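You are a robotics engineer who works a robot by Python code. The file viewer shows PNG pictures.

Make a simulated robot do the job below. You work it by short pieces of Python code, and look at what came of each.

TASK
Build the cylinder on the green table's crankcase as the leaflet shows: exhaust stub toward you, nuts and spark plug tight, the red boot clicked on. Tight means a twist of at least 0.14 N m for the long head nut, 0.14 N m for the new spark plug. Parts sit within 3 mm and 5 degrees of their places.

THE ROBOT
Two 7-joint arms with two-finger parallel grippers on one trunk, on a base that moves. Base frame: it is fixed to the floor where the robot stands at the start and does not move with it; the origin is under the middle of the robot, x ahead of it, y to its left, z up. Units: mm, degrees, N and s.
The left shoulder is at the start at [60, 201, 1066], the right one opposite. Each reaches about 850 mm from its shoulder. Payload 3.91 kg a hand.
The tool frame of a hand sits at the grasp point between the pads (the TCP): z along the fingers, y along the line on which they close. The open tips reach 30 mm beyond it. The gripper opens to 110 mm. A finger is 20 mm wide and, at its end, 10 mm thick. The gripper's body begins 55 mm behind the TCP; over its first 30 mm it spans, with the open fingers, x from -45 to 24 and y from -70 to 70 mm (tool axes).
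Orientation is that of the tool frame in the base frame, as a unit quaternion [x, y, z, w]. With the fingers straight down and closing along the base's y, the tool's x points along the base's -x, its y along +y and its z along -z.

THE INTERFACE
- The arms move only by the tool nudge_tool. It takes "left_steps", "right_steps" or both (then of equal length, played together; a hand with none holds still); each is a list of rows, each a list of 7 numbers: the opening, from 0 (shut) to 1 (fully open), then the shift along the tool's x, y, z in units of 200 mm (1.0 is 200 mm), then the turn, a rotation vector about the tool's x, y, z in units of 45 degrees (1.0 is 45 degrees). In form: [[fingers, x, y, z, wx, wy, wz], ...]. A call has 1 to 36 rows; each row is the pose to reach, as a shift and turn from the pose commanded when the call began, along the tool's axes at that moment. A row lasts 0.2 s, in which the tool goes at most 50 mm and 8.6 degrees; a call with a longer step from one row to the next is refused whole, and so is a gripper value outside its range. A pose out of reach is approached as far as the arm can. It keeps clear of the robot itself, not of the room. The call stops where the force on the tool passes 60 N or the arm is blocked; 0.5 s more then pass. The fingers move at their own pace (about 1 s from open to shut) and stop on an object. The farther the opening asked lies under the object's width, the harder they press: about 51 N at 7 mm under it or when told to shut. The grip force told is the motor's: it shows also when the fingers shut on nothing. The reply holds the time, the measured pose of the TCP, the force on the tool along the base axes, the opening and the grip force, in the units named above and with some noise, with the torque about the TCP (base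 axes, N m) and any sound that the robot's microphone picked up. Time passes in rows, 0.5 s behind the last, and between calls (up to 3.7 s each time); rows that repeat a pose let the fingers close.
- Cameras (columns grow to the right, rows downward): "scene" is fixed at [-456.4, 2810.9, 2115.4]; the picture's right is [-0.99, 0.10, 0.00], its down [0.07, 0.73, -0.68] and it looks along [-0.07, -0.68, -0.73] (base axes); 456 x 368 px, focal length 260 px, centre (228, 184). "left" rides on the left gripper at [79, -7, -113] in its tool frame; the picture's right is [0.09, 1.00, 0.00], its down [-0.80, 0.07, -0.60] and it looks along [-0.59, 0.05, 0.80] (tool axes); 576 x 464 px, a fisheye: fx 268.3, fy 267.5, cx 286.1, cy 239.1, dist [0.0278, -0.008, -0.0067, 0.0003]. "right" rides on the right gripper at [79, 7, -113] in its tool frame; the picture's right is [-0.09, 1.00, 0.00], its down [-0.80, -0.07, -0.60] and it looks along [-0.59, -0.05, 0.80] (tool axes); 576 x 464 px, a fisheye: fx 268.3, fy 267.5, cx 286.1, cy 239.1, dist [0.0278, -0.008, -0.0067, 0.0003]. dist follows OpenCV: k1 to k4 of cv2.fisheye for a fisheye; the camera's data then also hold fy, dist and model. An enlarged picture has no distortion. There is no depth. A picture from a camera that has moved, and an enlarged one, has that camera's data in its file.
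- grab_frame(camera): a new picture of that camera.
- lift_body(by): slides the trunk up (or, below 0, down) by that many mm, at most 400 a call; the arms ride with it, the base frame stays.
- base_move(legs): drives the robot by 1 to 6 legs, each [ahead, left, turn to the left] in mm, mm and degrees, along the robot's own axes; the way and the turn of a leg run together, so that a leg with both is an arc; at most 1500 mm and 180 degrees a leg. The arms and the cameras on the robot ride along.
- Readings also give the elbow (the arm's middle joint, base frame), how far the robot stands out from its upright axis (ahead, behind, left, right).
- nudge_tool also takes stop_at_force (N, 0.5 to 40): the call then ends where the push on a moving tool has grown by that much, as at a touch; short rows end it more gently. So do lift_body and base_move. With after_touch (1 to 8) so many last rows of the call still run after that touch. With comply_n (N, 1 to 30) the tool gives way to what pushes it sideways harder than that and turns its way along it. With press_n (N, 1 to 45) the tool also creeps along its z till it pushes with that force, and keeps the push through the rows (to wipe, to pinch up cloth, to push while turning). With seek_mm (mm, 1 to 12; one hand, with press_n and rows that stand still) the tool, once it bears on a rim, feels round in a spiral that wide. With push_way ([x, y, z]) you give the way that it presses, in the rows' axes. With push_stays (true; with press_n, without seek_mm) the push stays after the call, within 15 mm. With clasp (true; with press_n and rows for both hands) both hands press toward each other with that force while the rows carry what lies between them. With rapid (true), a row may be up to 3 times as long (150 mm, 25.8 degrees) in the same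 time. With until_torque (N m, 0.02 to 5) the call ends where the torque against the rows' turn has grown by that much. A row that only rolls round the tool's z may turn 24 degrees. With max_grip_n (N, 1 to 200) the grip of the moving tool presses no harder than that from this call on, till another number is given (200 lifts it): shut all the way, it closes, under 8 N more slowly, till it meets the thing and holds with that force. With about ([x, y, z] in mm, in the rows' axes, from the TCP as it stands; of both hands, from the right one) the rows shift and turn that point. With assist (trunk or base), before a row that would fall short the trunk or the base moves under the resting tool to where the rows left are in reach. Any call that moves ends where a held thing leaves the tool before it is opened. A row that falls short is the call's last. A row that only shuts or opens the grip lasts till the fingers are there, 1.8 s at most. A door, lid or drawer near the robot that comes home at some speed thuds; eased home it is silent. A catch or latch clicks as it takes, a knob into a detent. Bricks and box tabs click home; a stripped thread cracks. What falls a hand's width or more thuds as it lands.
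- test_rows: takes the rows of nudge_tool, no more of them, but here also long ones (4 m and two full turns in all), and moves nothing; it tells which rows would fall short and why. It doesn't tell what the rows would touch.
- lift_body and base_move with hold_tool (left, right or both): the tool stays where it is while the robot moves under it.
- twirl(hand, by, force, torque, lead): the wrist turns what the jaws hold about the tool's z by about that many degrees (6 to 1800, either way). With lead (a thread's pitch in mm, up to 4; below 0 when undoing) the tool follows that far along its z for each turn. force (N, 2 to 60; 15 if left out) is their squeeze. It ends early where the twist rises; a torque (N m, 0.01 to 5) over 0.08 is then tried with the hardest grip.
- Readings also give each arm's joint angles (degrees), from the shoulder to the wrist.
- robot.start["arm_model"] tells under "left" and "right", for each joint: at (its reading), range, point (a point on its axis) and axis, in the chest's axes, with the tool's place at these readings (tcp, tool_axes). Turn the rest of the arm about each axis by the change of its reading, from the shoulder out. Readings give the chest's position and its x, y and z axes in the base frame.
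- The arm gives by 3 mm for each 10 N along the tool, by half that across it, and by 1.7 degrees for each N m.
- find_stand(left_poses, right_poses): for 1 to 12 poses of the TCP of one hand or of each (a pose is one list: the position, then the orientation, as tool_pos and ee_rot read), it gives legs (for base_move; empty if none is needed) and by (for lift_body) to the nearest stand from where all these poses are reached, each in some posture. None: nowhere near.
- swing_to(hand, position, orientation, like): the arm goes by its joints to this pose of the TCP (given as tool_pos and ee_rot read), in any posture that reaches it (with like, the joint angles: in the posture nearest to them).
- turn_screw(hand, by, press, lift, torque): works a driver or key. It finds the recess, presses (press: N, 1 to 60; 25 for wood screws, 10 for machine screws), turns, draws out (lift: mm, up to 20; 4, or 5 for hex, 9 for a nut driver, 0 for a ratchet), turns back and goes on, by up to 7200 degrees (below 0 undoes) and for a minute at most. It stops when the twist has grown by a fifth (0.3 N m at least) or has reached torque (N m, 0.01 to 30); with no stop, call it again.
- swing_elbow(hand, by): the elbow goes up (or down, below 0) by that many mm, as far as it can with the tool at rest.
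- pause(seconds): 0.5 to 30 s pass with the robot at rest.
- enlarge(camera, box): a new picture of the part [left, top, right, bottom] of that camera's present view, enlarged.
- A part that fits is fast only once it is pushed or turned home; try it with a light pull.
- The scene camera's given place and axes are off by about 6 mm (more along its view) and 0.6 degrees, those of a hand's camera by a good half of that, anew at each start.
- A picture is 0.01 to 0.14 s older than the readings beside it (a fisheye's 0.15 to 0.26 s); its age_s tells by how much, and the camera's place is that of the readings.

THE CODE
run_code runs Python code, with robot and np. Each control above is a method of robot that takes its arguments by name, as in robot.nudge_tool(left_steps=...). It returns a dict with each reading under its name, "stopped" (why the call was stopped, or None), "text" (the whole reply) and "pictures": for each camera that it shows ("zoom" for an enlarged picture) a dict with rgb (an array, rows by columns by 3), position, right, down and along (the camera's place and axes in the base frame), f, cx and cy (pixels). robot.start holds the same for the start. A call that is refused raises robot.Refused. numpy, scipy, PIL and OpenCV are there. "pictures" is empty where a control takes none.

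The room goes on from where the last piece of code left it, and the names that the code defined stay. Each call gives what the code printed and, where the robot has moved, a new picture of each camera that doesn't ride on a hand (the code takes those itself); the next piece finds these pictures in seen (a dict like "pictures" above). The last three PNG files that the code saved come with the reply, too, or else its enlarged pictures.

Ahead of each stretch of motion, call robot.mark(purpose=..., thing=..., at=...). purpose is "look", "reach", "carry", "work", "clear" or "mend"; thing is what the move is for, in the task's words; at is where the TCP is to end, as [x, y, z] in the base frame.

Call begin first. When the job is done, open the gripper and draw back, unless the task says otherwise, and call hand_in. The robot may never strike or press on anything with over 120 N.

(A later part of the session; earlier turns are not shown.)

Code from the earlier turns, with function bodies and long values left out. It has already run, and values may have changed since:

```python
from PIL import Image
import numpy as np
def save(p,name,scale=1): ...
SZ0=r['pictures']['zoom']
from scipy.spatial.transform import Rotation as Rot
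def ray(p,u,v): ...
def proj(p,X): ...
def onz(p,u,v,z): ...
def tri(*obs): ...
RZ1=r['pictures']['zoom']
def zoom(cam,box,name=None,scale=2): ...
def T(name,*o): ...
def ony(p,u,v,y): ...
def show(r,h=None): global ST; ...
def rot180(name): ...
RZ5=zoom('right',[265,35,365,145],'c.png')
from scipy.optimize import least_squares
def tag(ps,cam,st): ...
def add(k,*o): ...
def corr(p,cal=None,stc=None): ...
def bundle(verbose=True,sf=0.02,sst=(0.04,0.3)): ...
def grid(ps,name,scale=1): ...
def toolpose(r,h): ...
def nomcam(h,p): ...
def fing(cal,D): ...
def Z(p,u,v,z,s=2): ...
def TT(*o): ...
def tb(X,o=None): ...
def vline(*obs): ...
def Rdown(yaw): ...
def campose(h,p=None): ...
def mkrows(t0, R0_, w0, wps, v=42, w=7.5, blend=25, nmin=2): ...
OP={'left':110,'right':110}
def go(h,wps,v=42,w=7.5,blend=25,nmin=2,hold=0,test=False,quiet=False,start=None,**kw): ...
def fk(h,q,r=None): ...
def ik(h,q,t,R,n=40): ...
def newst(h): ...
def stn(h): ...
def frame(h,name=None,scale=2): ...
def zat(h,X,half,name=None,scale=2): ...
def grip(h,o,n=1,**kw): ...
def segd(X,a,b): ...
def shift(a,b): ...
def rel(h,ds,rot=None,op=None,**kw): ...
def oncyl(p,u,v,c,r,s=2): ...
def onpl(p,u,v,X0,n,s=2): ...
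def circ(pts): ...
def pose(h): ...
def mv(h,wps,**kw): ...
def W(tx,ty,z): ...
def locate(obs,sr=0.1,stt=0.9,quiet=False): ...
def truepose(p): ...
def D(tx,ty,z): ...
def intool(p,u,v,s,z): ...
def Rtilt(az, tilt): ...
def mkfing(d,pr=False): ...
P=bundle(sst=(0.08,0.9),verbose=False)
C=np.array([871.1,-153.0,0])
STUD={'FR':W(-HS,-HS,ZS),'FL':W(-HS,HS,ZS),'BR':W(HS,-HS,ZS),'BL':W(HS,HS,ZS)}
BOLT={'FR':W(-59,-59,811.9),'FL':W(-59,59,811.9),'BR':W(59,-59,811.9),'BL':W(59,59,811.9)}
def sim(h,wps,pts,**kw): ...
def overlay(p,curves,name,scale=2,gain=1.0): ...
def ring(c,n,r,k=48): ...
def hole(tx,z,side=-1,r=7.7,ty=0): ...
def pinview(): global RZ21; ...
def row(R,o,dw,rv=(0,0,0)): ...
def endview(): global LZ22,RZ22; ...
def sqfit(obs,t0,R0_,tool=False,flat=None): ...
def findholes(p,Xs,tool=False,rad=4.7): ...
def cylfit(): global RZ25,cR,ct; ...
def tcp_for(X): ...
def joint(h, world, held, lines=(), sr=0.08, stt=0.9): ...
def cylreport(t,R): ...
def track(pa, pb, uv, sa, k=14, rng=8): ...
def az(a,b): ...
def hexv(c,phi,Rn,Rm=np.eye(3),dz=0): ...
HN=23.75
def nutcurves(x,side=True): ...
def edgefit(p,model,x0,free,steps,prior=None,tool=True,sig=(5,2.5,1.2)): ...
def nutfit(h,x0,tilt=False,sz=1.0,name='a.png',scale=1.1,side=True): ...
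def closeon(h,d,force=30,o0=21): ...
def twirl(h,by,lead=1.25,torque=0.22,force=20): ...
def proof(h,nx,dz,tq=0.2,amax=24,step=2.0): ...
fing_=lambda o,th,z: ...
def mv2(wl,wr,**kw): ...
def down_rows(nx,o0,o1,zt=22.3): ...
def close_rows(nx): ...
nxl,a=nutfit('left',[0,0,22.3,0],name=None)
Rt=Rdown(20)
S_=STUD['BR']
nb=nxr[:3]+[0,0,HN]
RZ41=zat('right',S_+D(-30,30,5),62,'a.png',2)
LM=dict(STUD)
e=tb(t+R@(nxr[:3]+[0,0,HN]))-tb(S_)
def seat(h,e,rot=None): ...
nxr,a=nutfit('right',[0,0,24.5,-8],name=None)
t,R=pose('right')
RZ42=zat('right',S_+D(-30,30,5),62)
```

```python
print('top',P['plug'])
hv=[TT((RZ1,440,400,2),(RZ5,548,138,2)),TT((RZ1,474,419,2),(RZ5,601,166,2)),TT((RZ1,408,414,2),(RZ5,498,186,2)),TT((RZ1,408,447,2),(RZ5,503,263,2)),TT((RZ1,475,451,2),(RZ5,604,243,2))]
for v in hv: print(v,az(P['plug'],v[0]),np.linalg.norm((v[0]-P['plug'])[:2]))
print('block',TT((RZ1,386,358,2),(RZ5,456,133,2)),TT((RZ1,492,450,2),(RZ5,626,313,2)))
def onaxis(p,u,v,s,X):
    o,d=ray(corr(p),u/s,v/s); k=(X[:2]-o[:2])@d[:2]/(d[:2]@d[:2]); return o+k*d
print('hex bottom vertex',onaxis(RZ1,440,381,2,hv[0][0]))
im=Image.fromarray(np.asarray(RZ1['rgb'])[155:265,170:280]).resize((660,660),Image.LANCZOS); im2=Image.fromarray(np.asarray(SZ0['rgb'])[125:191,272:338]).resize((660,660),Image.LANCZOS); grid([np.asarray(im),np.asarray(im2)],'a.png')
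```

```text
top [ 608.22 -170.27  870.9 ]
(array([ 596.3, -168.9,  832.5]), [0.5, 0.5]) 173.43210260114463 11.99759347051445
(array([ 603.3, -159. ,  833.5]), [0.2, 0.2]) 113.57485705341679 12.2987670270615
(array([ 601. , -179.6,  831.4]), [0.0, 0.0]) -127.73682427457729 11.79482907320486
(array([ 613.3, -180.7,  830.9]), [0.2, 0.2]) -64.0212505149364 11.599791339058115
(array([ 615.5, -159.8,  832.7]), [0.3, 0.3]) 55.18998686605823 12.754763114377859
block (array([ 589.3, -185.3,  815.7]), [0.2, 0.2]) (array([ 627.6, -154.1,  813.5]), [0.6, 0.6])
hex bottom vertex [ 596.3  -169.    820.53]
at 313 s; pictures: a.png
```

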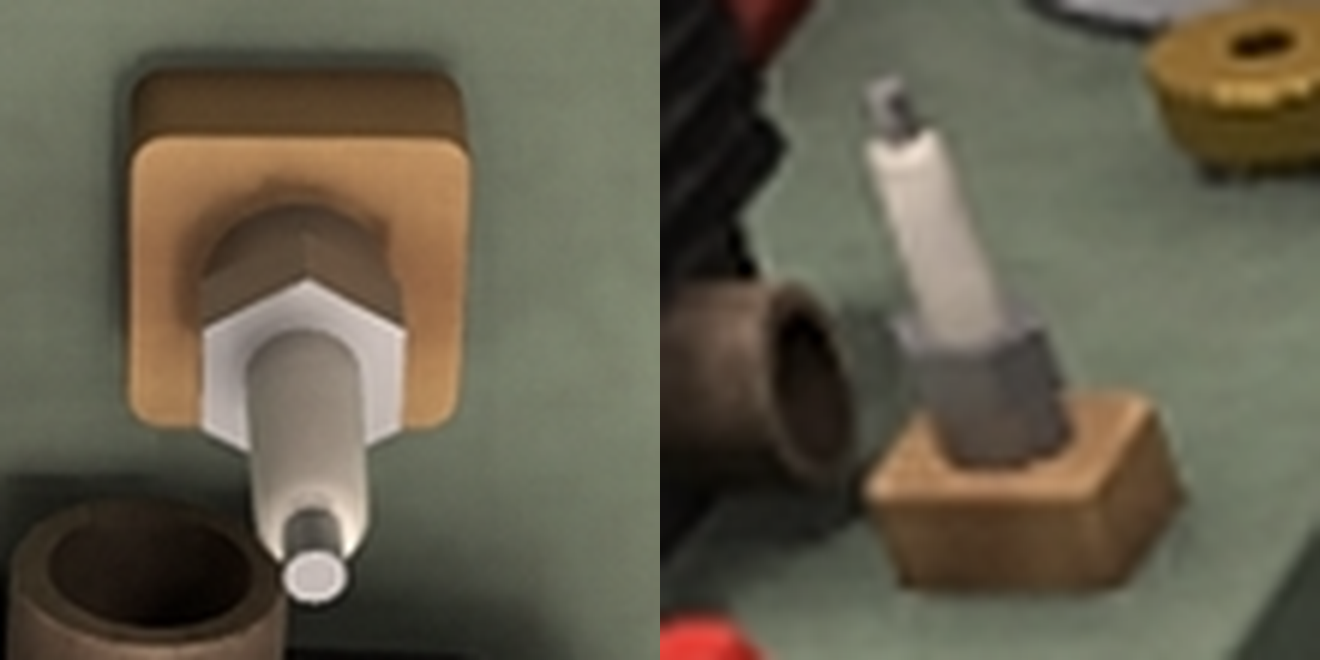

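```python
tl,Rl=pose('left'); tr,Rr=pose('right'); S_=STUD['BL']; Rt=Rdown(-75); nb=nxl[:3]+[0,0,HN]; PL=P['plug']
robot.mark(purpose='carry',thing='long head nut',at=list(map(float,(S_+[0,0,38]).round())))
r=mv2([(tl+[0,0,90],None,None),(S_+[-62,62,24]-Rt@nb,Rt,None),(S_+[0,0,24]-Rt@nb,Rt,None),(S_+[0,0,6]-Rt@nb,Rt,None)],
      [(tr+[0,0,35],None,24),(tr+[-150,0,35],None,32),(PL+[10,0,95],Rdown(-5.5),34),(PL+[0,0,42],None,34)],v=34,blend=13)
nxl,im=nutfit('left',nxl,tilt=True,name=None,sz=0.4)
LZ43=zat('left',S_+D(-32,-25,5),64,'a.png',1.8)
LM['BR']=STUD['BR']*[1,1,0]+[0,0,985.7]
print({k:(proj(corr(LZ43),X)*1.8).round() for k,X in LM.items()})
```

```text
every row is in reach
stopped: None t 316.5
left [910.3, -121.3, 1028.2] z [-0.002, 0.001, -1.0] yaw -75.14 F [0.5, -0.2, -0.2] M [0.03, 0.01, 0.03] w 12.3 gf 28.2 
   q [-23.7, 60.1, 2.7, 56.9, -21.4, 73.1, -32.2] elb [687.5, 80.1, 1323.9]
right [609.1, -172.4, 912.0] z [0.004, -0.0, -1.0] yaw -5.5 F [-0.3, 0.4, -0.1] M [-0.03, 0.0, 0.01] w 34.9 gf 0.1 
   q [-35.0, 38.1, -18.5, 136.4, -29.6, 15.5, 44.5] elb [538.6, -225.0, 1417.1]
    ["left joints allow a turn about the tool's z of: [150.0, -230.0]", "right joints allow a turn about the tool's z of: [220.0, -260.0]"]
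nut in tool [ 0.52 -0.07 20.96 -1.45  0.33] score 0.92
{'FR': array([268., 682.]), 'FL': array([333., 303.]), 'BR': array([678., 865.]), 'BL': array([854., 489.])}
at 316 s; pictures: scene, a.png
```

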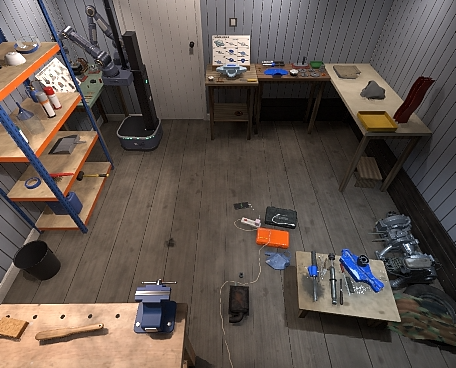

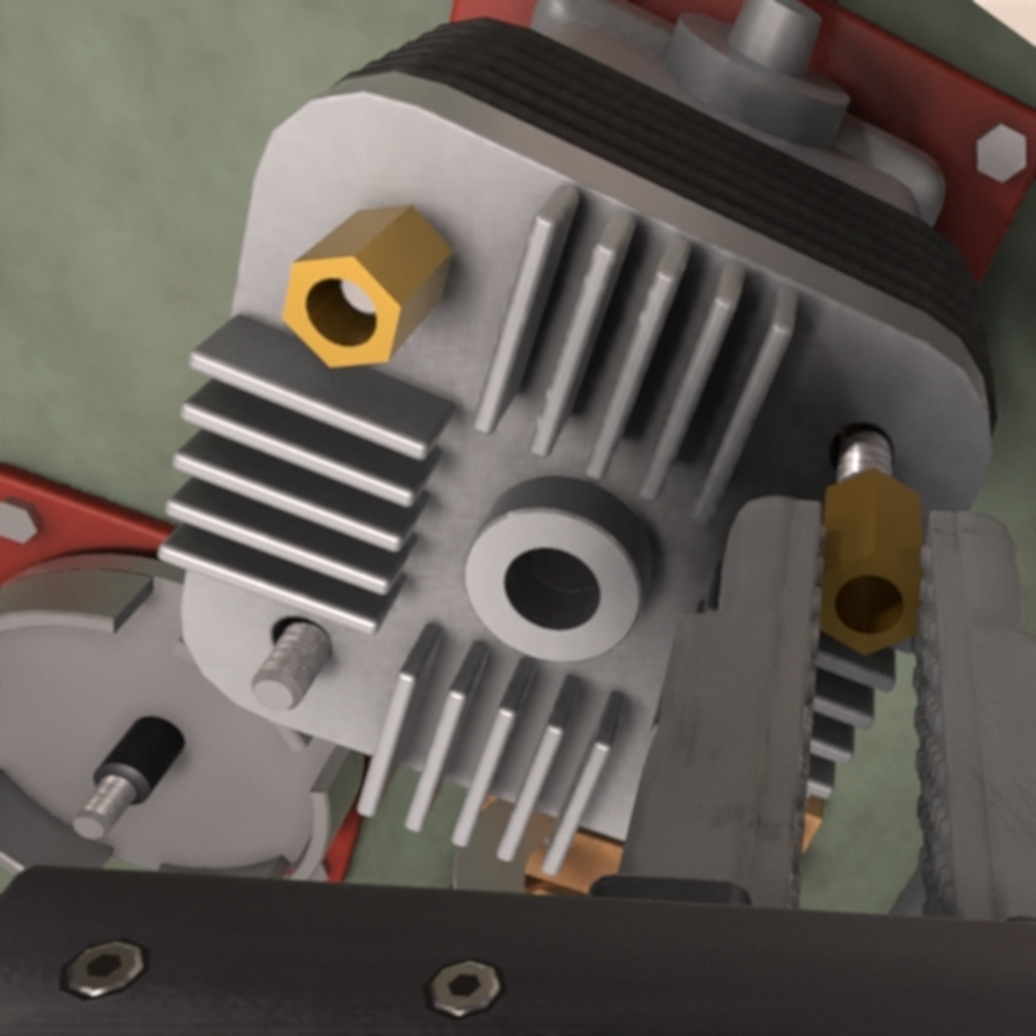

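```python
def cring(c,r,k=40):
    a=np.linspace(0,2*np.pi,k+1); return np.array(c)+np.c_[r*np.cos(a),r*np.sin(a),0*a]
bx,sc=edgefit(RZ41,lambda x:[cring(x[:3],x[3]),cring(x[:3],x[4])],np.r_[W(-1.2,0.6,974.2),7.1,13],[0,1,3,4],[.3,.3,.3,.3],tool=False,sig=(2.5,1.2)); BOSS=bx[:3]; print(tb(BOSS),bx[3:])
def bosspix(p):
    x,sc=edgefit(p,lambda x:[cring(x[:3],bx[3]),cring(x[:3],bx[4])],BOSS,[0,1],[1,1],tool=False,sig=(3,1.2)); return proj(corr(p),x)
s=1.8
t,R=locate([(LZ43,341,312,s,LM['FL']),(LZ43,273,696,s,LM['FR']),(LZ43,*bosspix(LZ43),1,BOSS),(LZ43,1001,153,s,BOLT['BL'])],stt=1.2)
nxl[:3]=[0.26,-0.08,21.4]
e=tb(t+R@(nxl[:3]+[0,0,HN]))-tb(S_); print(e,tb(onaxis(LZ43,863,470,s,S_))-tb(S_))
r=seat('left',e)
LZ44=zat('left',S_+D(-15,-15,5),45,'a.png',1.2); t,R=pose('left'); print('nut bottom',tb(t+R@(nxl[:3]+[0,0,HN])))
```

```text
[ -1.1    0.69 974.2 ] [ 7.26 12.92]
locate L67 [ 0.14 -0.02 -0.05 -1.84 -0.61 -2.31] res [ 0.2  0.5  0.5 -1.3 -1.2  0.7  0.4 -0.4]
[0.59 0.38 5.92] [-0.52 -0.23 -9.65]
stopped: stopped in row 12 (left hand): the force on the tool changed by as much as was asked; the commanded pose now lies on the row's line, as far along as the tool got t 319.6
left [909.3, -120.8, 1012.3] z [-0.003, 0.002, -1.0] yaw -75.14 F [-0.7, 1.1, 0.1] M [-0.02, 0.03, 0.03] w 12.3 gf 28.1 
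   q [-23.4, 61.0, 2.6, 58.1, -21.6, 71.1, -31.8] elb [691.6, 80.4, 1321.9]
    ["left joints allow a turn about the tool's z of: [150.0, -230.0]", "stopped in row 12 (left hand): the force on the tool changed by as much as was asked; the commanded pose now lies on the row's line, as far along as the tool got"]
   cam-tcp [ 909.48 -121.71 1012.73] z [-0.0056, 0.0029, -1.0] yaw -75.06 err [-2.48 -0.66  0.8 ]
nut bottom [ 34.71  35.56 967.37]
at 320 s; pictures: scene, a.png
```

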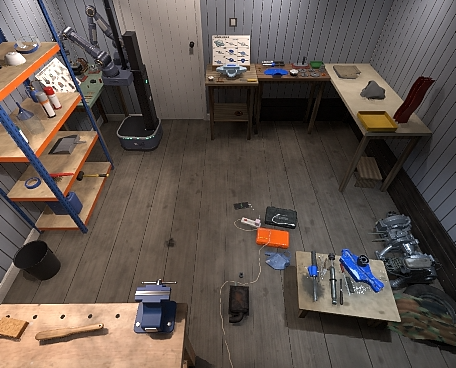

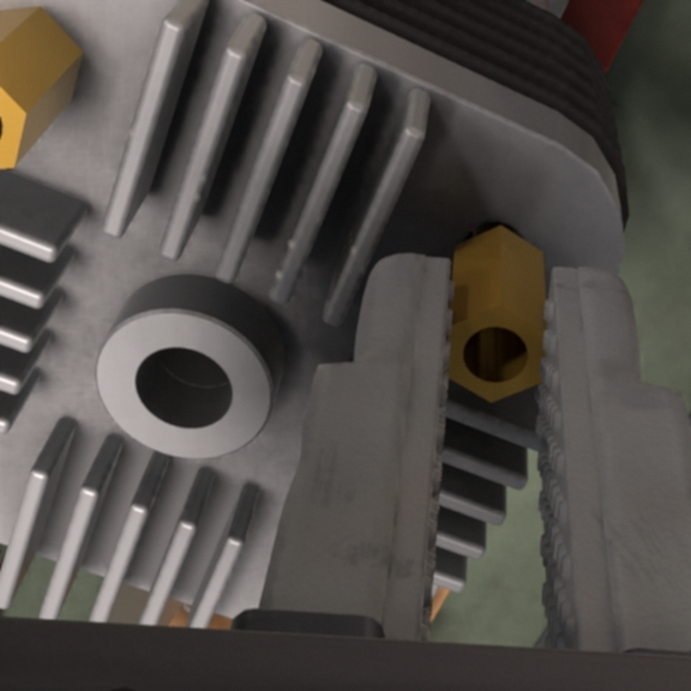

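```python
robot.mark(purpose='work',thing='long head nut',at=list(map(float,(S_+[0,0,34]).round())))
r=twirl('left',1800,torque=0.24)
nxl,a=nutfit('left',[0,0,24,-8],name=None); t,R=pose('left'); print(tb(t+R@nxl[:3]))
LZ44=zat('left',S_+D(-30,-20,5),62); grid([a,LZ44],'a.png',1.1)
```

```text
stopped: the twist at the wrist rose to the torque asked for t 388.2
left [910.3, -121.7, 1009.2] z [0.0, -0.006, -1.0] yaw -35.75 F [-0.6, 0.1, 0.1] M [-0.01, 0.0, -0.01] w 21.4 gf 0.2 
   q [-27.8, 61.3, -7.1, 58.6, -12.6, 68.8, 3.2] elb [683.4, 65.2, 1322.8]
    ['fingers rolled: 1459.0', 'strokes: 12', 'stopped: the twist at the wrist rose to the torque asked for']
nut in tool [ 1.1   0.08 22.01  0.39  0.  ] score 0.94
[ 34.73  35.22 987.01]
at 388 s; pictures: scene, a.png
```

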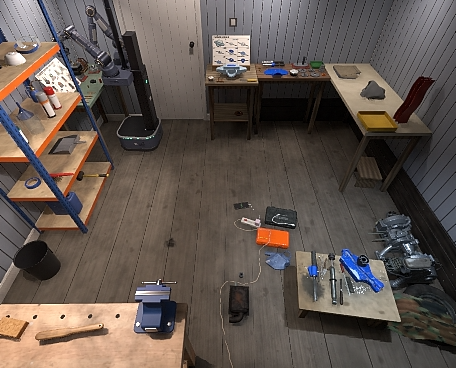

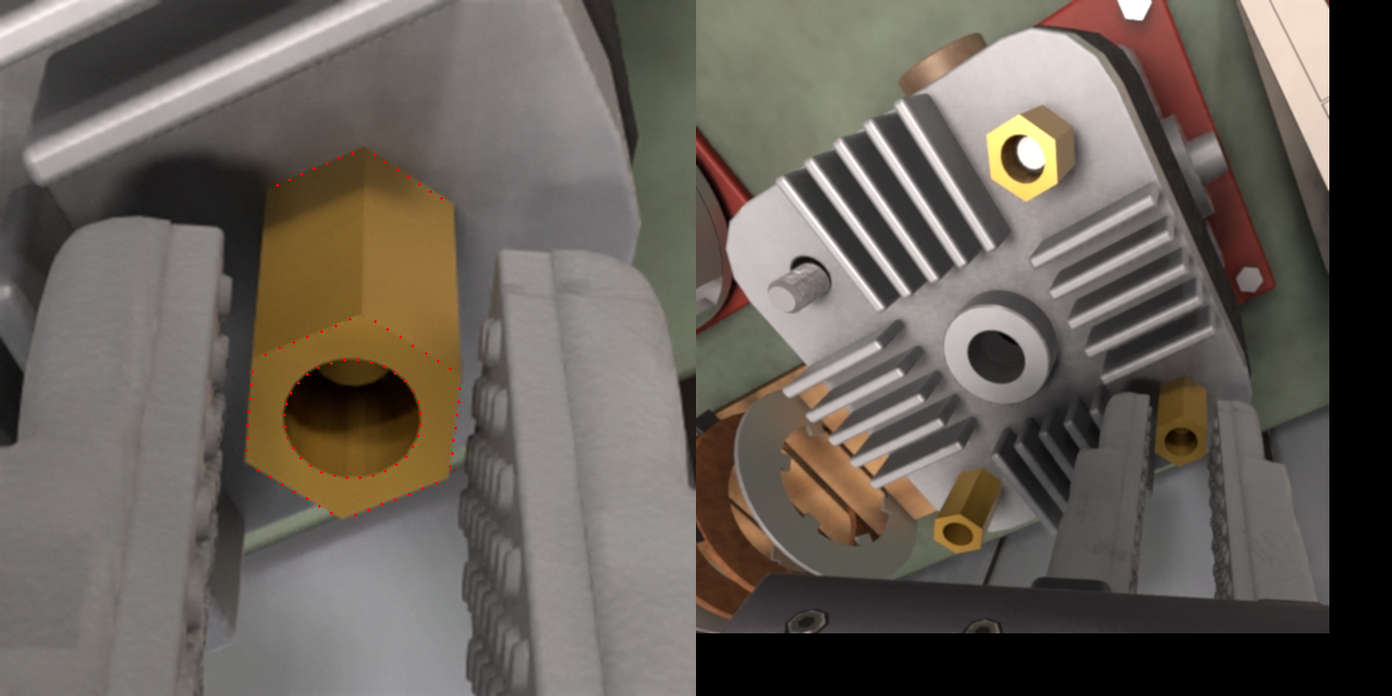

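```python
t,R=pose('left'); NC=P['nutC']
robot.mark(purpose='reach',thing='long head nut',at=list(map(float,(NC+[0,0,22]).round())))
r=mv('left',[(t+[0,0,35],None,23),(t+[-70,70,35],Rdown(-48),26),(NC+[0,0,120],Rdown(-67.2),26),(NC+[0,0,44],None,26)],v=36,blend=13)
t,R=pose('left'); nxl,a=nutfit('left',np.r_[R.T@(NC-t),0],name=None)
assert np.abs(nxl[:2]).max()<4
r=robot.nudge_tool(left_steps=down_rows(nxl,26,21)); show(r,'left'); newst('left'); newst('right'); OP['left']=21
nxl,b=nutfit('left',[0,0,22.3,0],name=None); grid([a,b],'a.png')
assert np.abs(nxl[:3]-[0,0,22.3]).max()<3
r=robot.nudge_tool(left_steps=close_rows(nxl),max_grip_n=30); show(r,'left'); newst('left'); newst('right'); OP['left']=0
nxl,b=nutfit('left',[0,0,22.3,0],name=None); grid([a,b],'a.png')
```

```text
stopped: None t 392.0
left [723.1, 58.7, 867.6] z [0.003, -0.002, -1.0] yaw -67.0 F [-0.8, -1.1, -0.1] M [0.0, 0.02, -0.02] w 25.0 gf 0.1 
   q [-20.7, 47.9, -13.5, 122.0, -33.9, 17.4, -13.4] elb [665.9, 136.0, 1369.6]
    ["left joints allow a turn about the tool's z of: [190.0, -280.0]"]
   cam-tcp [723.74  57.98 867.72] z [0.0021, -0.002, -1.0] yaw -66.86 err [ 0.18 -3.12  0.55]
nut in tool [ 0.99  0.4  42.04 -1.42  0.  ] score 0.98
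stopped: None t 393.4
left [725.9, 59.7, 845.7] z [-0.001, -0.002, -1.0] yaw -65.6 F [-0.6, 0.4, -0.2] M [0.01, -0.03, -0.02] w 21.2 gf 0.1 
   q [-20.6, 51.9, -15.1, 121.1, -33.9, 14.0, -11.8] elb [676.9, 121.2, 1354.6]
    ["left joints allow a turn about the tool's z of: [190.0, -280.0]"]
nut in tool [ 1.61 -0.68 21.6  -0.02  0.  ] score 0.97
stopped: None t 394.8
left [722.8, 61.5, 847.2] z [0.003, -0.002, -1.0] yaw -65.5 F [0.1, -0.4, -0.4] M [0.03, 0.01, 0.0] w 12.2 gf 27.9 
   q [-20.8, 51.8, -15.4, 121.5, -34.0, 13.6, -11.7] elb [676.8, 124.1, 1353.4]
    ["left joints allow a turn about the tool's z of: [190.0, -280.0]"]
nut in tool [-0.2  -0.11 22.07  0.22  0.  ] score 0.88
at 395 s; pictures: scene, a.png
```

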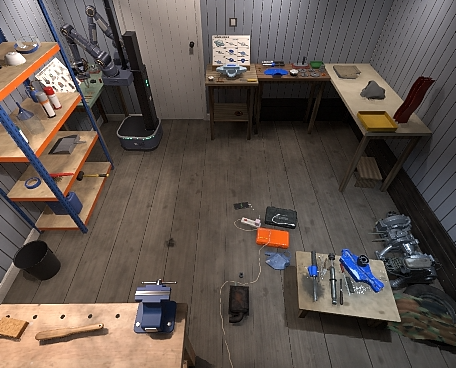

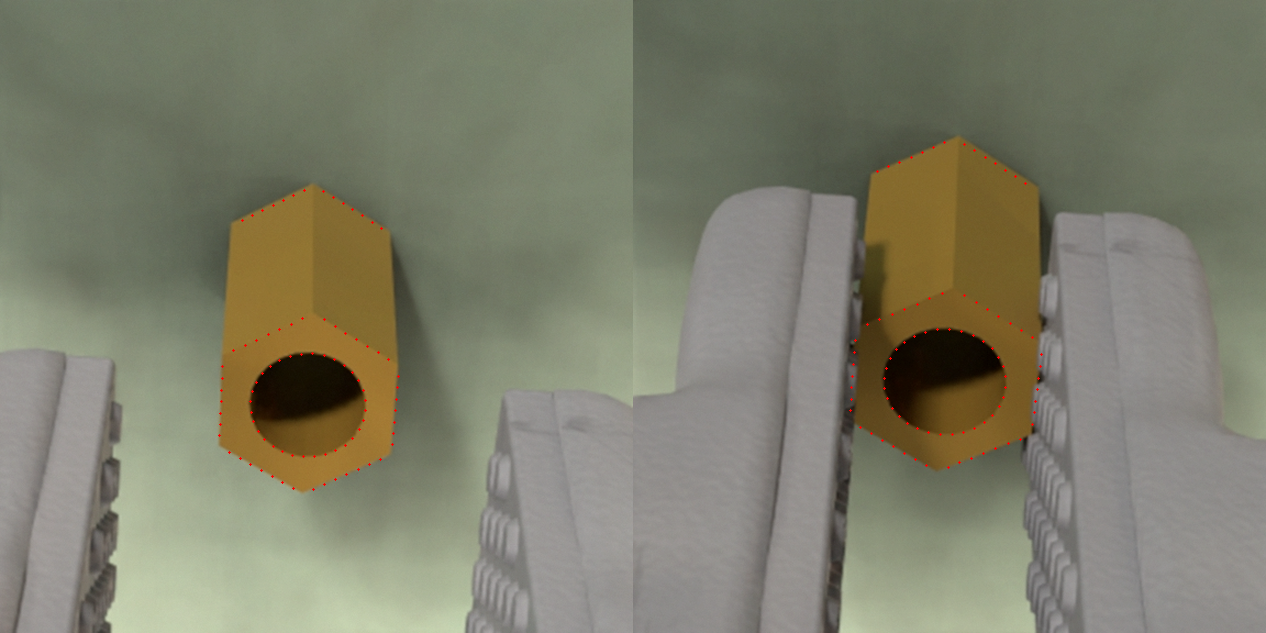

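```python
t,R=pose('left'); S_=STUD['FR']; Rt=Rdown(-78); nb=nxl[:3]+[0,0,HN]
robot.mark(purpose='carry',thing='long head nut',at=list(map(float,(S_+[0,0,38]).round())))
r=mv('left',[(t+[0,0,80],None,None),(S_+[-48,85,26]-Rt@nb,Rt,None),(S_+[0,0,26]-Rt@nb,Rt,None),(S_+[0,0,6]-Rt@nb,Rt,None)],v=34,blend=14)
nx2,im=nutfit('left',nxl,tilt=True,name=None,sz=0.3)
LZ45=zat('left',S_+D(32,32,5),66,'a.png',1.8)
LM['BL']=STUD['BL']*[1,1,0]+[0,0,985.7]
print({k:(proj(corr(LZ45),X)*1.8).round() for k,X in LM.items()})
```

```text
stopped: None t 398.7
left [831.7, -181.9, 1026.3] z [0.001, 0.002, -1.0] yaw -77.98 F [0.0, 0.0, -0.3] M [-0.04, -0.05, 0.02] w 12.2 gf 27.5 
   q [-32.7, 58.6, 3.9, 65.9, -21.4, 68.8, -23.4] elb [658.5, 52.8, 1342.9]
    ["left joints allow a turn about the tool's z of: [160.0, -230.0]"]
   cam-tcp [ 831.38 -184.75 1028.04] z [0.0019, 0.0026, -1.0] yaw -78.06 err [-1.08 -0.    0.93]
nut in tool [-0.05 -0.09 21.86 -0.14  0.45] score 0.90
{'FR': array([174., 693.]), 'FL': array([381., 264.]), 'BR': array([540., 855.]), 'BL': array([817., 479.])}
at 399 s; pictures: scene, a.png
```

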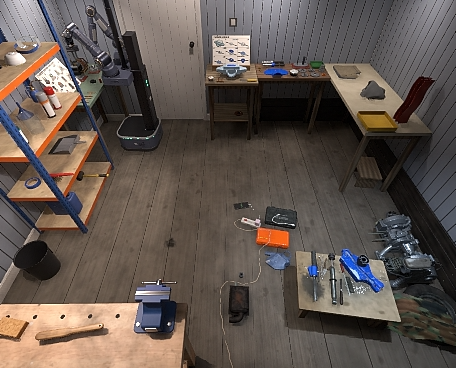

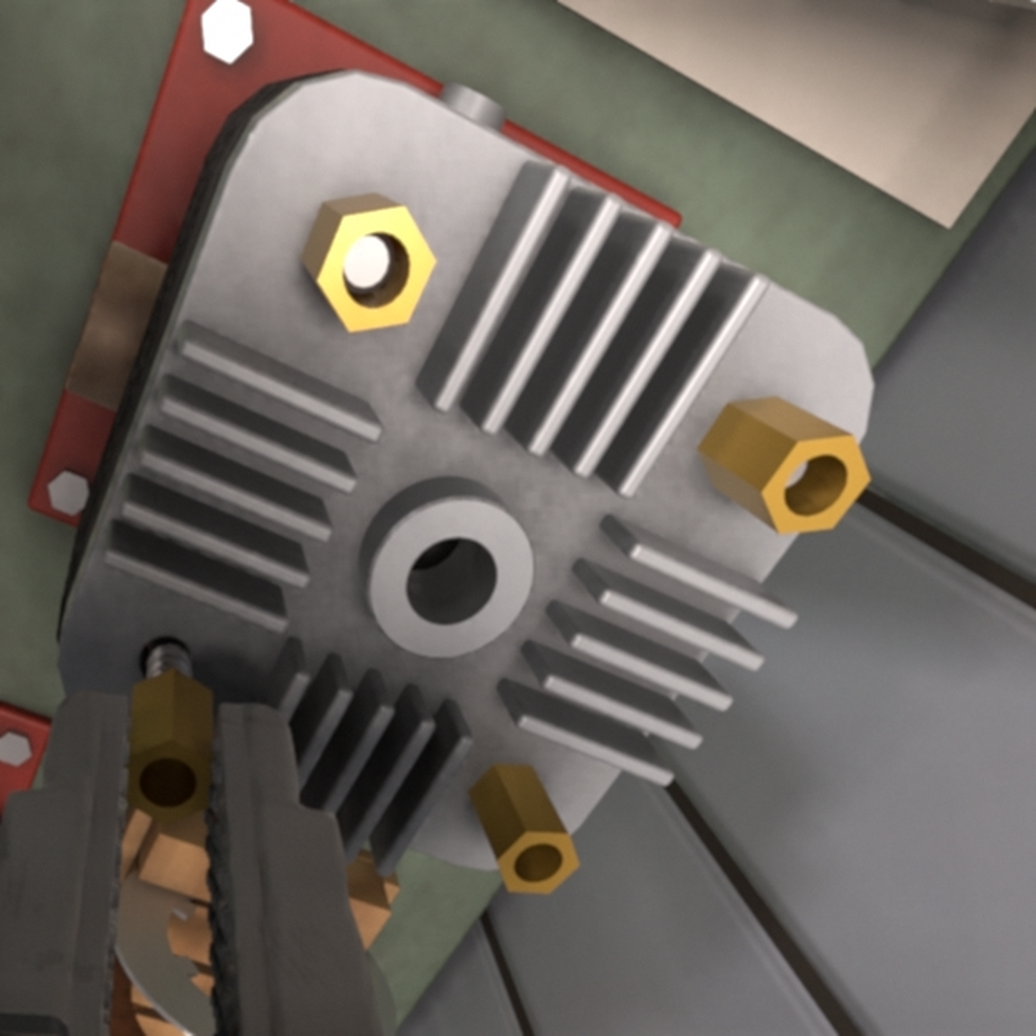

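```python
s=1.8
t,R=locate([(LZ45,377,270,s,LM['FL']),(LZ45,815,486,s,LM['BL']),(LZ45,538,862,s,LM['BR']),(LZ45,*bosspix(LZ45),1,BOSS),(LZ45,69,493,s,BOLT['FR'])],stt=1.2)
e=tb(t+R@(nxl[:3]+[0,0,HN]))-tb(S_); print(e)
r=seat('left',e)
t,R=pose('left'); b=tb(t+R@(nxl[:3]+[0,0,HN])); print('nut bottom',b)
nx2,im=nutfit('left',nxl,tilt=True,name=None,sz=0.5)
if b[2]<969.3 and abs(nx2[4])<2.5 and abs(nx2[2]-nxl[2])<1.2:
    robot.mark(purpose='work',thing='long head nut',at=list(map(float,(S_+[0,0,34]).round())))
    r=twirl('left',1800,torque=0.24)
    nxl,im=nutfit('left',[0,0,24,-8],name=None); t,R=pose('left'); print(tb(t+R@nxl[:3]))
LZ46=zat('left',S_+D(30,30,5),66); grid([im,LZ46],'a.png',1.2)
```

```text
locate L73 [ 0.09 -0.01  0.02  0.46  0.49 -1.39] res [-0.   0.6  0.2 -0.1  0.   0.1 -0.3 -0.6  0.2 -0.5]
[-0.58  0.82  5.41]
stopped: stopped in row 12 (left hand): the force on the tool changed by as much as was asked; the commanded pose now lies on the row's line, as far along as the tool got t 401.7
left [830.9, -185.1, 1014.1] z [0.001, 0.002, -1.0] yaw -77.98 F [0.7, -0.8, 0.0] M [0.0, 0.04, 0.01] w 12.2 gf 27.6 
   q [-32.4, 59.8, 3.7, 66.2, -21.5, 67.3, -23.2] elb [663.7, 49.4, 1341.4]
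    ["left joints allow a turn about the tool's z of: [160.0, -230.0]", "stopped in row 12 (left hand): the force on the tool changed by as much as was asked; the commanded pose now lies on the row's line, as far along as the tool got"]
   cam-tcp [ 830.76 -185.56 1013.96] z [0.0008, 0.002, -1.0] yaw -77.90 err [-1.07 -0.02  2.33]
nut bottom [-37.03 -36.14 968.21]
nut in tool [-0.02 -0.05 21.9   0.15  0.16] score 0.99
stopped: the twist at the wrist rose to the torque asked for t 475.0
left [833.1, -184.2, 1010.3] z [-0.002, -0.002, -1.0] yaw 19.11 F [-0.6, 0.3, 0.0] M [0.0, -0.02, -0.01] w 40.9 gf 0.1 
   q [-43.6, 61.5, -18.3, 66.1, -0.6, 64.9, 62.0] elb [623.6, 8.5, 1346.9]
    ['fingers rolled: 1461.0', 'strokes: 12', 'stopped: the twist at the wrist rose to the torque asked for']
nut in tool [ 0.91 -0.55 23.43 -1.04  0.  ] score 1.16
[-35.19 -35.38 986.87]
at 475 s; pictures: scene, a.png
```

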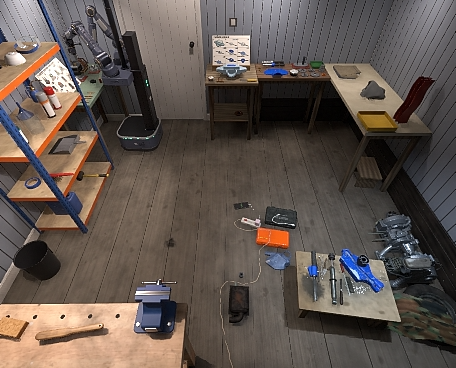

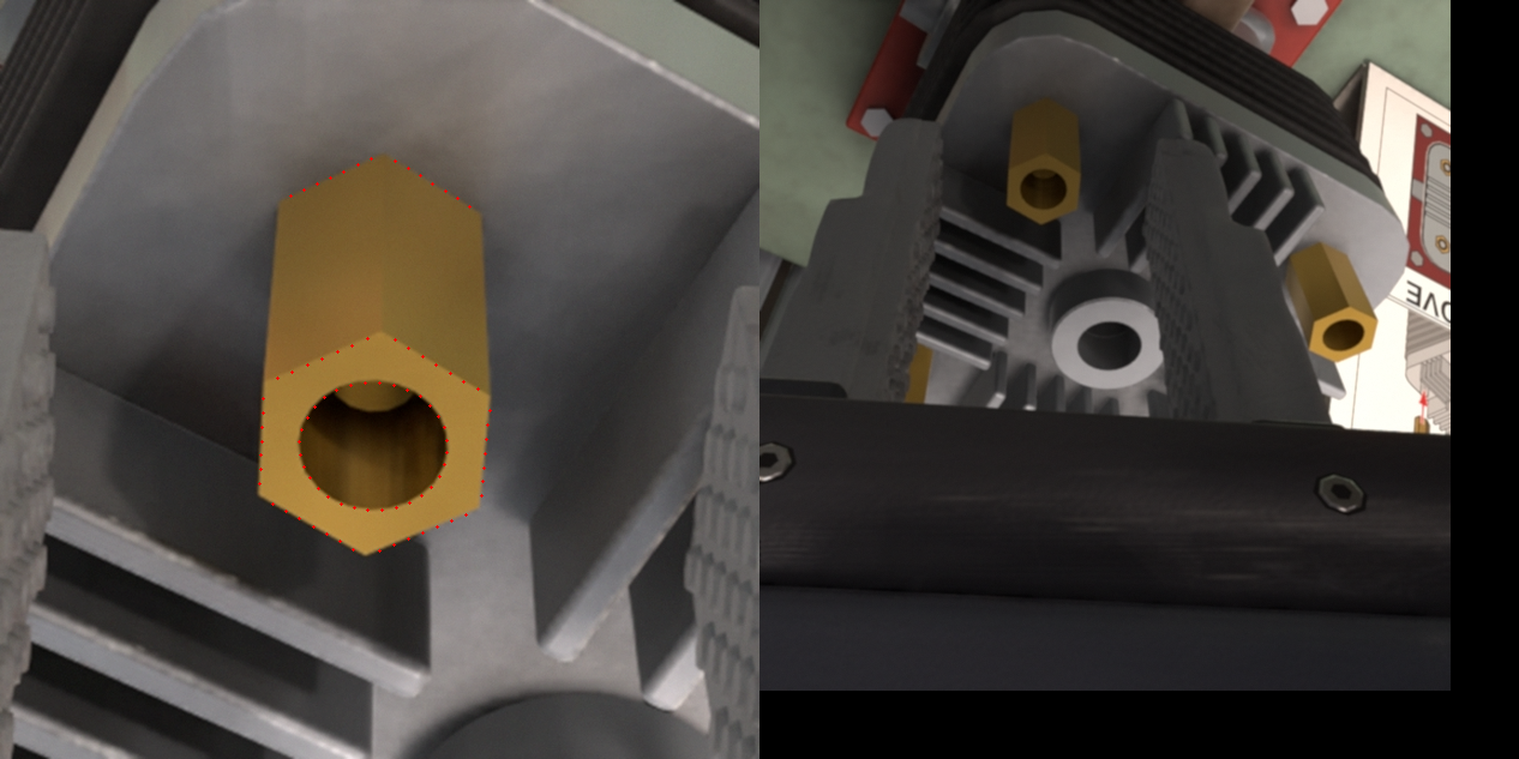

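```python
t,R=pose('left')
robot.mark(purpose='clear',thing='long head nut',at=[825,110,1130])
r=mv('left',[(t+[0,0,45],None,45),([825,110,1130],Rdown(-5),60)],v=38,blend=16)
RZ47=zat('right',PL+[0,0,-28],42,'a.png',1.6); LZ47=zat('left',C+[0,0,960],85,'b.png',1.4)
```

```text
stopped: None t 478.4
left [823.9, 108.9, 1129.0] z [0.004, -0.004, -1.0] yaw -5.27 F [-0.4, 0.1, 0.9] M [-0.01, 0.01, 0.01] w 59.0 gf 0.1 
   q [-27.2, 20.7, -21.0, 93.8, -13.3, 69.5, 16.6] elb [549.3, 219.8, 1439.0]
    ["left joints allow a turn about the tool's z of: [200.0, -220.0]"]
   cam-tcp [ 824.04  108.86 1128.81] z [0.0039, -0.0038, -1.0] yaw -5.15 err [-0.96 -1.14 -1.19]
at 478 s; pictures: scene, a.png, b.png
```

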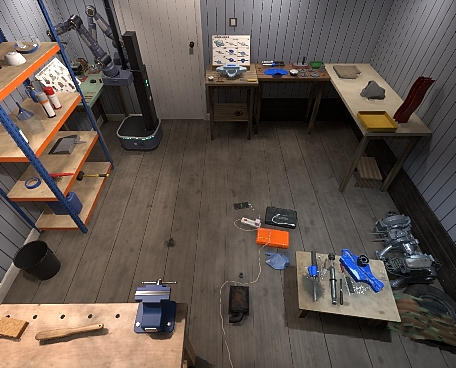

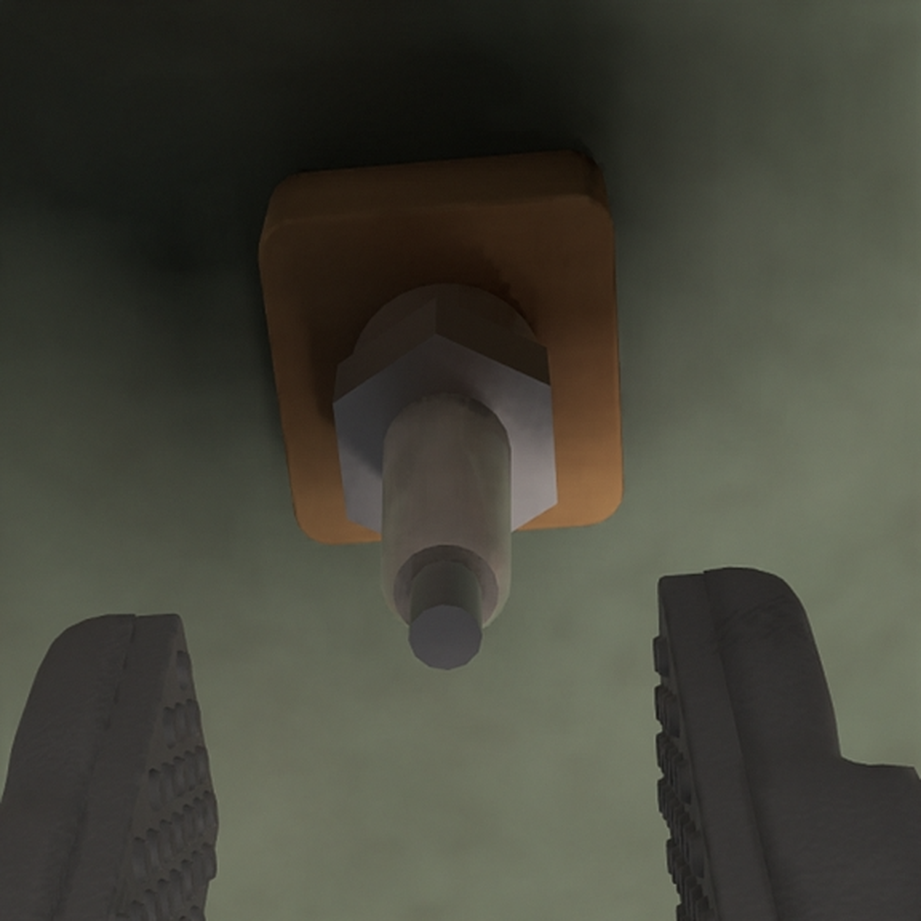

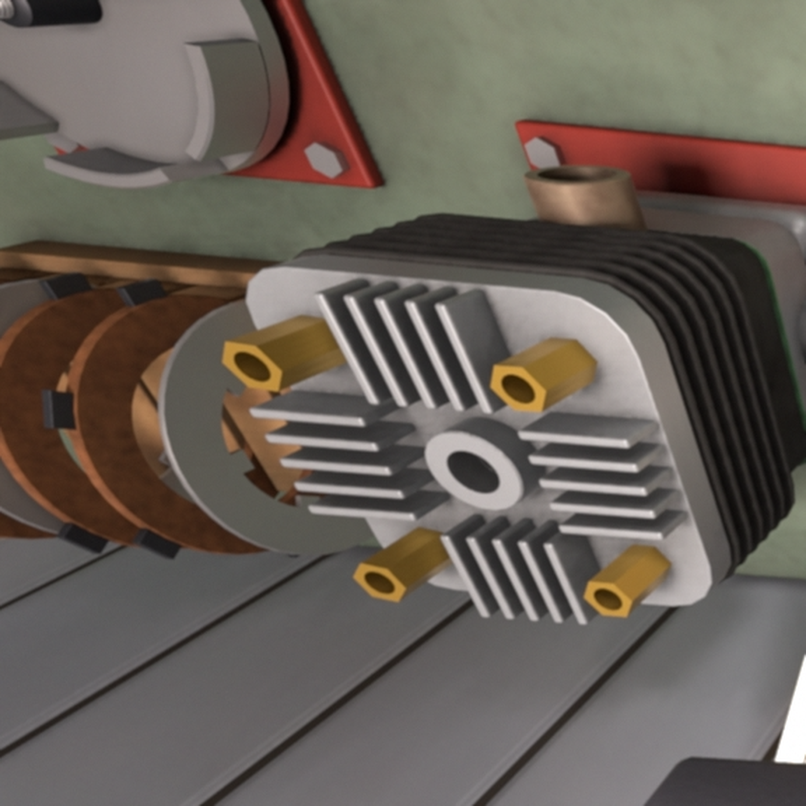

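```python
def plugfit(p,s,top,tip,z0,Rh=None,Lh=None,tilt=False):
    q=corr(nomcam(p['cam'],p)); idx=list(top); uv=np.array([top[i] for i in idx])/s
    def f(x):
        Rm=Rot.from_rotvec(np.radians([x[6],x[7],0])).as_matrix()
        return np.r_[(proj(q,hexv(x[:3],x[3],x[4],Rm)[idx])-uv).ravel(),proj(q,x[:3]+Rm@[0,0,-x[5]])-np.array(tip)/s,(x[2]-z0)/1.0,(x[4]-(Rh or 12))/(0.02 if Rh else .5),(x[5]-(Lh or 38.7))/(0.05 if Lh else 1),x[6]/(3 if tilt else .3),x[7]/(3 if tilt else .3)]
    o=least_squares(f,[0,0,z0,0,12,38.7,0,0]); print('plug',o.x,np.abs(o.fun).max().round(2)); return o.x
t,R=pose('right')
px=plugfit(RZ47,1.6,{0:(436,333),1:(550,385),2:(557,503),4:(348,518),5:(333,403)},(445,637),t[2]-832.2)
q=corr(nomcam('right',RZ47)); v0=hexv(px[:3],px[3],px[4])[0]; o,d=ray(q,437/1.6,297/1.6); print('hex height',(o+d*(v0[0]-o[0])/d[0])[2]-px[2])
robot.mark(purpose='reach',thing='new spark plug',at=list(map(float,(PL*[1,1,0]+[0,0,853]).round())))
dw=R@(px[:3]-[0,0,20.5])
r=rel('right',[dw*[1,1,0.25],dw],rot=[0,0,-px[3]],op=30,v=20,blend=5)
RZ48=zat('right',PL+[0,0,-28],34,'a.png',1.6)
```

```text
plug [-0.09  1.1  78.77  0.03 12.17 37.93 -0.04 -0.1 ] 0.77
hex height 9.968842676872214
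stopped: None t 479.7
right [609.2, -171.2, 854.0] z [0.002, -0.0, -1.0] yaw -5.39 F [-0.2, 1.0, -0.1] M [0.01, 0.04, 0.0] w 30.0 gf 0.1 
   q [-35.3, 53.0, -22.5, 134.5, -30.1, 1.9, 46.1] elb [596.4, -177.3, 1370.6]
    ["right joints allow a turn about the tool's z of: [240.0, -270.0]"]
   cam-tcp [ 609.13 -171.77  853.04] z [0.0006, 0.0004, -1.0] yaw -5.51 err [-0.45 -0.15  0.59]
at 480 s; pictures: scene, a.png
```

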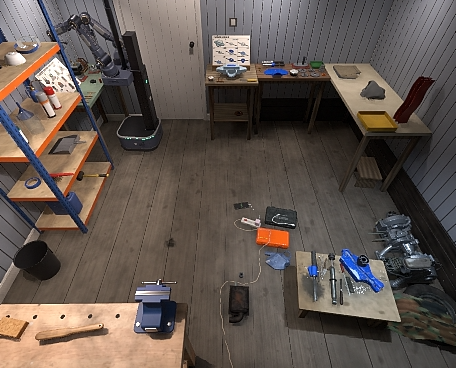

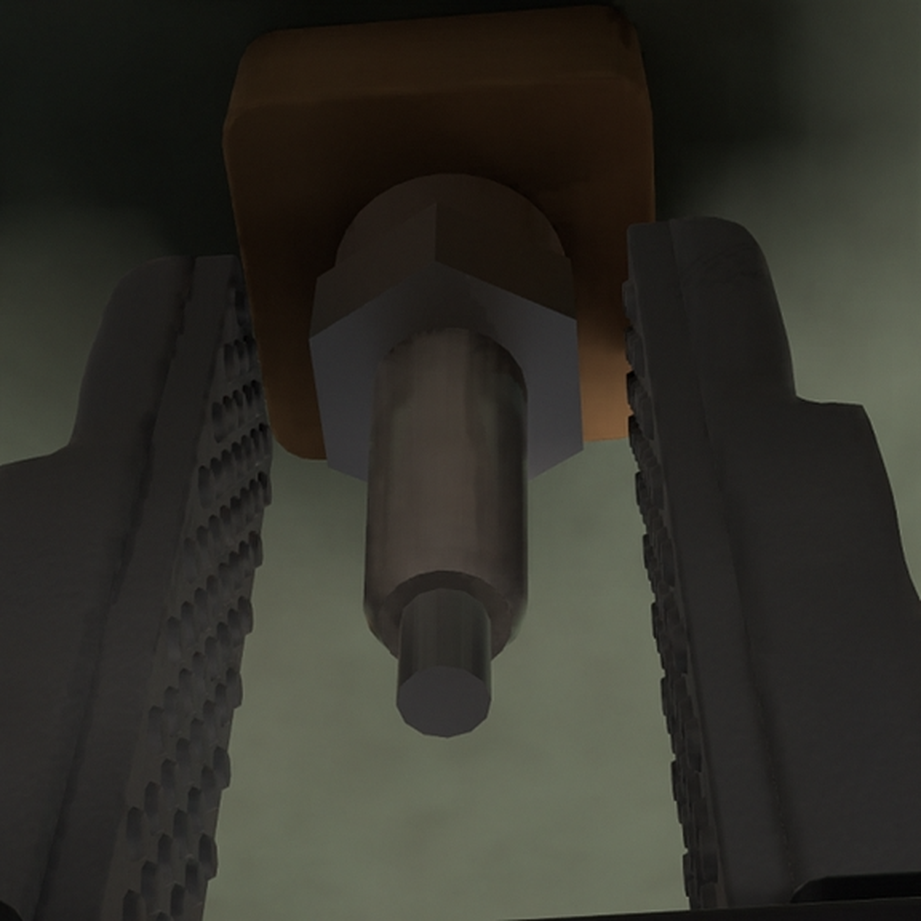

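```python
t,R=pose('right')
px=plugfit(RZ48,1.6,{0:(436,259),1:(576,320),2:(583,449),4:(328,467),5:(309,339)},(444,702),t[2]-832.5)
assert np.abs(px[:2]).max()<2.5
r=closeon('right',[0.7*px[0],0.7*px[1],0.5*(px[2]-20.5)],force=30,o0=30)
assert 19<r['right_grip_width']<22
robot.mark(purpose='carry',thing='new spark plug',at=[870,-152,1017])
r=rel('right',[[0,0,26]],v=8)
RZ49=zat('right',PL+[0,0,-8],40,'a.png',1.6); LZ49=zat('left',PL+[0,0,-20],45,'b.png',1.4)
```

```text
plug [ 0.17  0.47 21.37  0.19 12.11 37.36 -0.03 -0.13] 1.34
stopped: None t 481.3
right [608.8, -170.6, 850.9] z [0.0, 0.002, -1.0] yaw -5.27 F [-0.3, 0.5, -0.4] M [-0.01, 0.01, 0.0] w 19.9 gf 28.0 
   q [-35.2, 53.3, -22.5, 134.4, -30.1, 1.9, 46.1] elb [597.3, -178.7, 1369.4]
    ["right joints allow a turn about the tool's z of: [240.0, -270.0]"]
stopped: None t 482.8
right [608.1, -170.7, 878.3] z [0.0, 0.0, -1.0] yaw -5.39 F [0.2, -0.1, -0.7] M [0.0, 0.04, -0.02] w 19.9 gf 27.8 
   q [-35.2, 46.8, -20.9, 135.4, -29.8, 7.7, 45.3] elb [575.4, -199.0, 1394.2]
    ["right joints allow a turn about the tool's z of: [230.0, -260.0]"]
   cam-tcp [ 610.31 -170.85  877.79] z [-0.0025, 0.001, -1.0] yaw -5.40 err [ 1.29 -0.6  -1.65]
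at 483 s; pictures: scene, a.png, b.png
```

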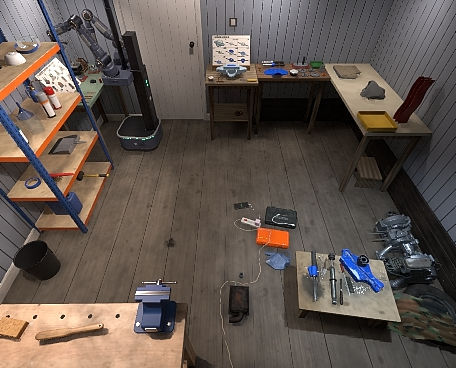

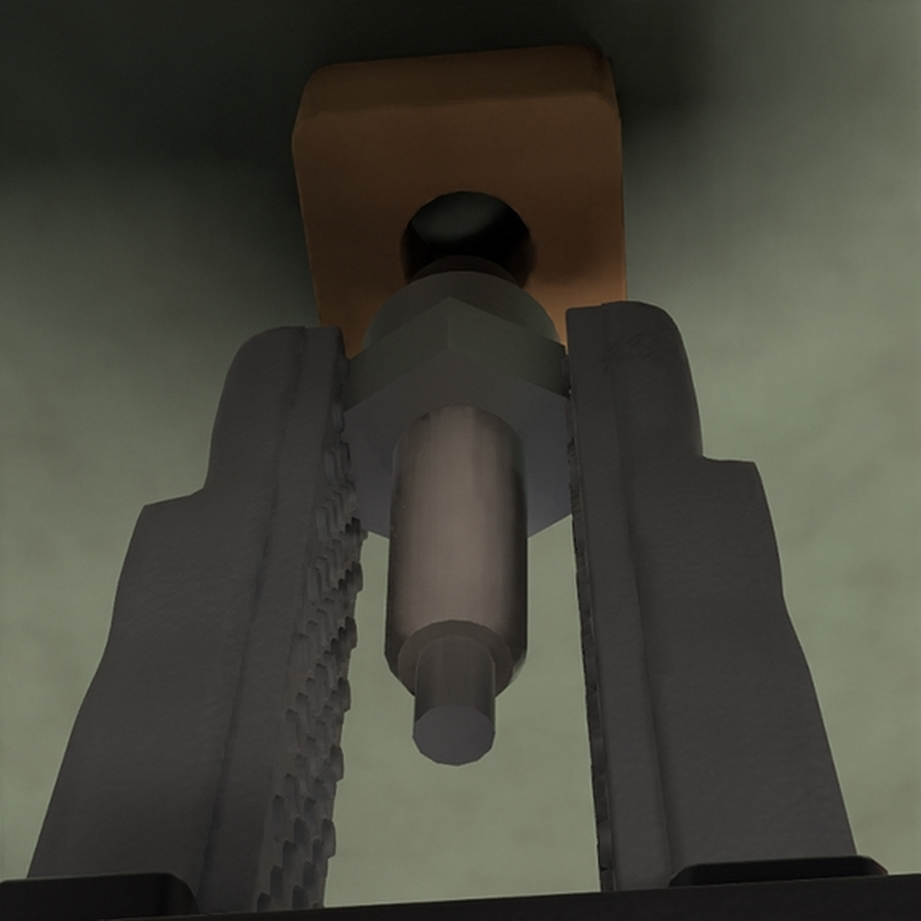

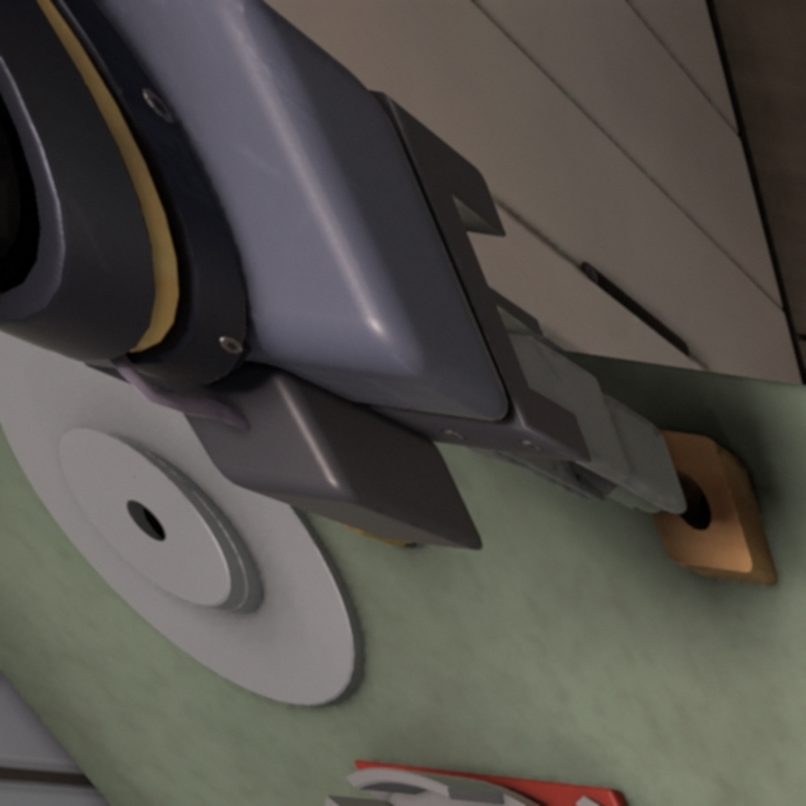

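```python
px=plugfit(RZ49,1.6,{0:(450,345)},(454,735),20.8,Rh=12.12,Lh=37.5)
Rt=Rdown(15); pb=px[:3]+[0,0,32]; t,R=pose('right')
r=mv('right',[(t+[10,0,50],None,None),(BOSS+[-95,-5,28]-Rt@pb,Rt,None),(BOSS+[0,0,28]-Rt@pb,Rt,None),(BOSS+[0,0,6]-Rt@pb,Rt,None)],v=34,blend=14)
RZ50=zat('right',BOSS+[0,0,15],62,'a.png',1.8); LZ50=zat('left',BOSS+[0,0,12],48,'b.png',1.6)
LM['FR']=STUD['FR']*[1,1,0]+[0,0,985.7]
```

```text
plug [ 0.16 -0.27 19.27  1.33 12.12 37.51 -0.    0.21] 1.53
stopped: None t 485.9
right [868.2, -151.5, 1033.8] z [0.004, -0.001, -1.0] yaw 15.17 F [-0.2, 0.3, -0.2] M [0.0, 0.03, -0.02] w 19.9 gf 28.4 
   q [-21.3, 47.8, -1.8, 75.7, -19.6, 64.5, 5.0] elb [596.1, -248.7, 1372.7]
    ["right joints allow a turn about the tool's z of: [210.0, -200.0]"]
   cam-tcp [ 868.77 -151.32 1032.23] z [0.0043, -0.0006, -1.0] yaw 15.03 err [-1.39  0.59  0.76]
at 486 s; pictures: scene, a.png, b.png
```

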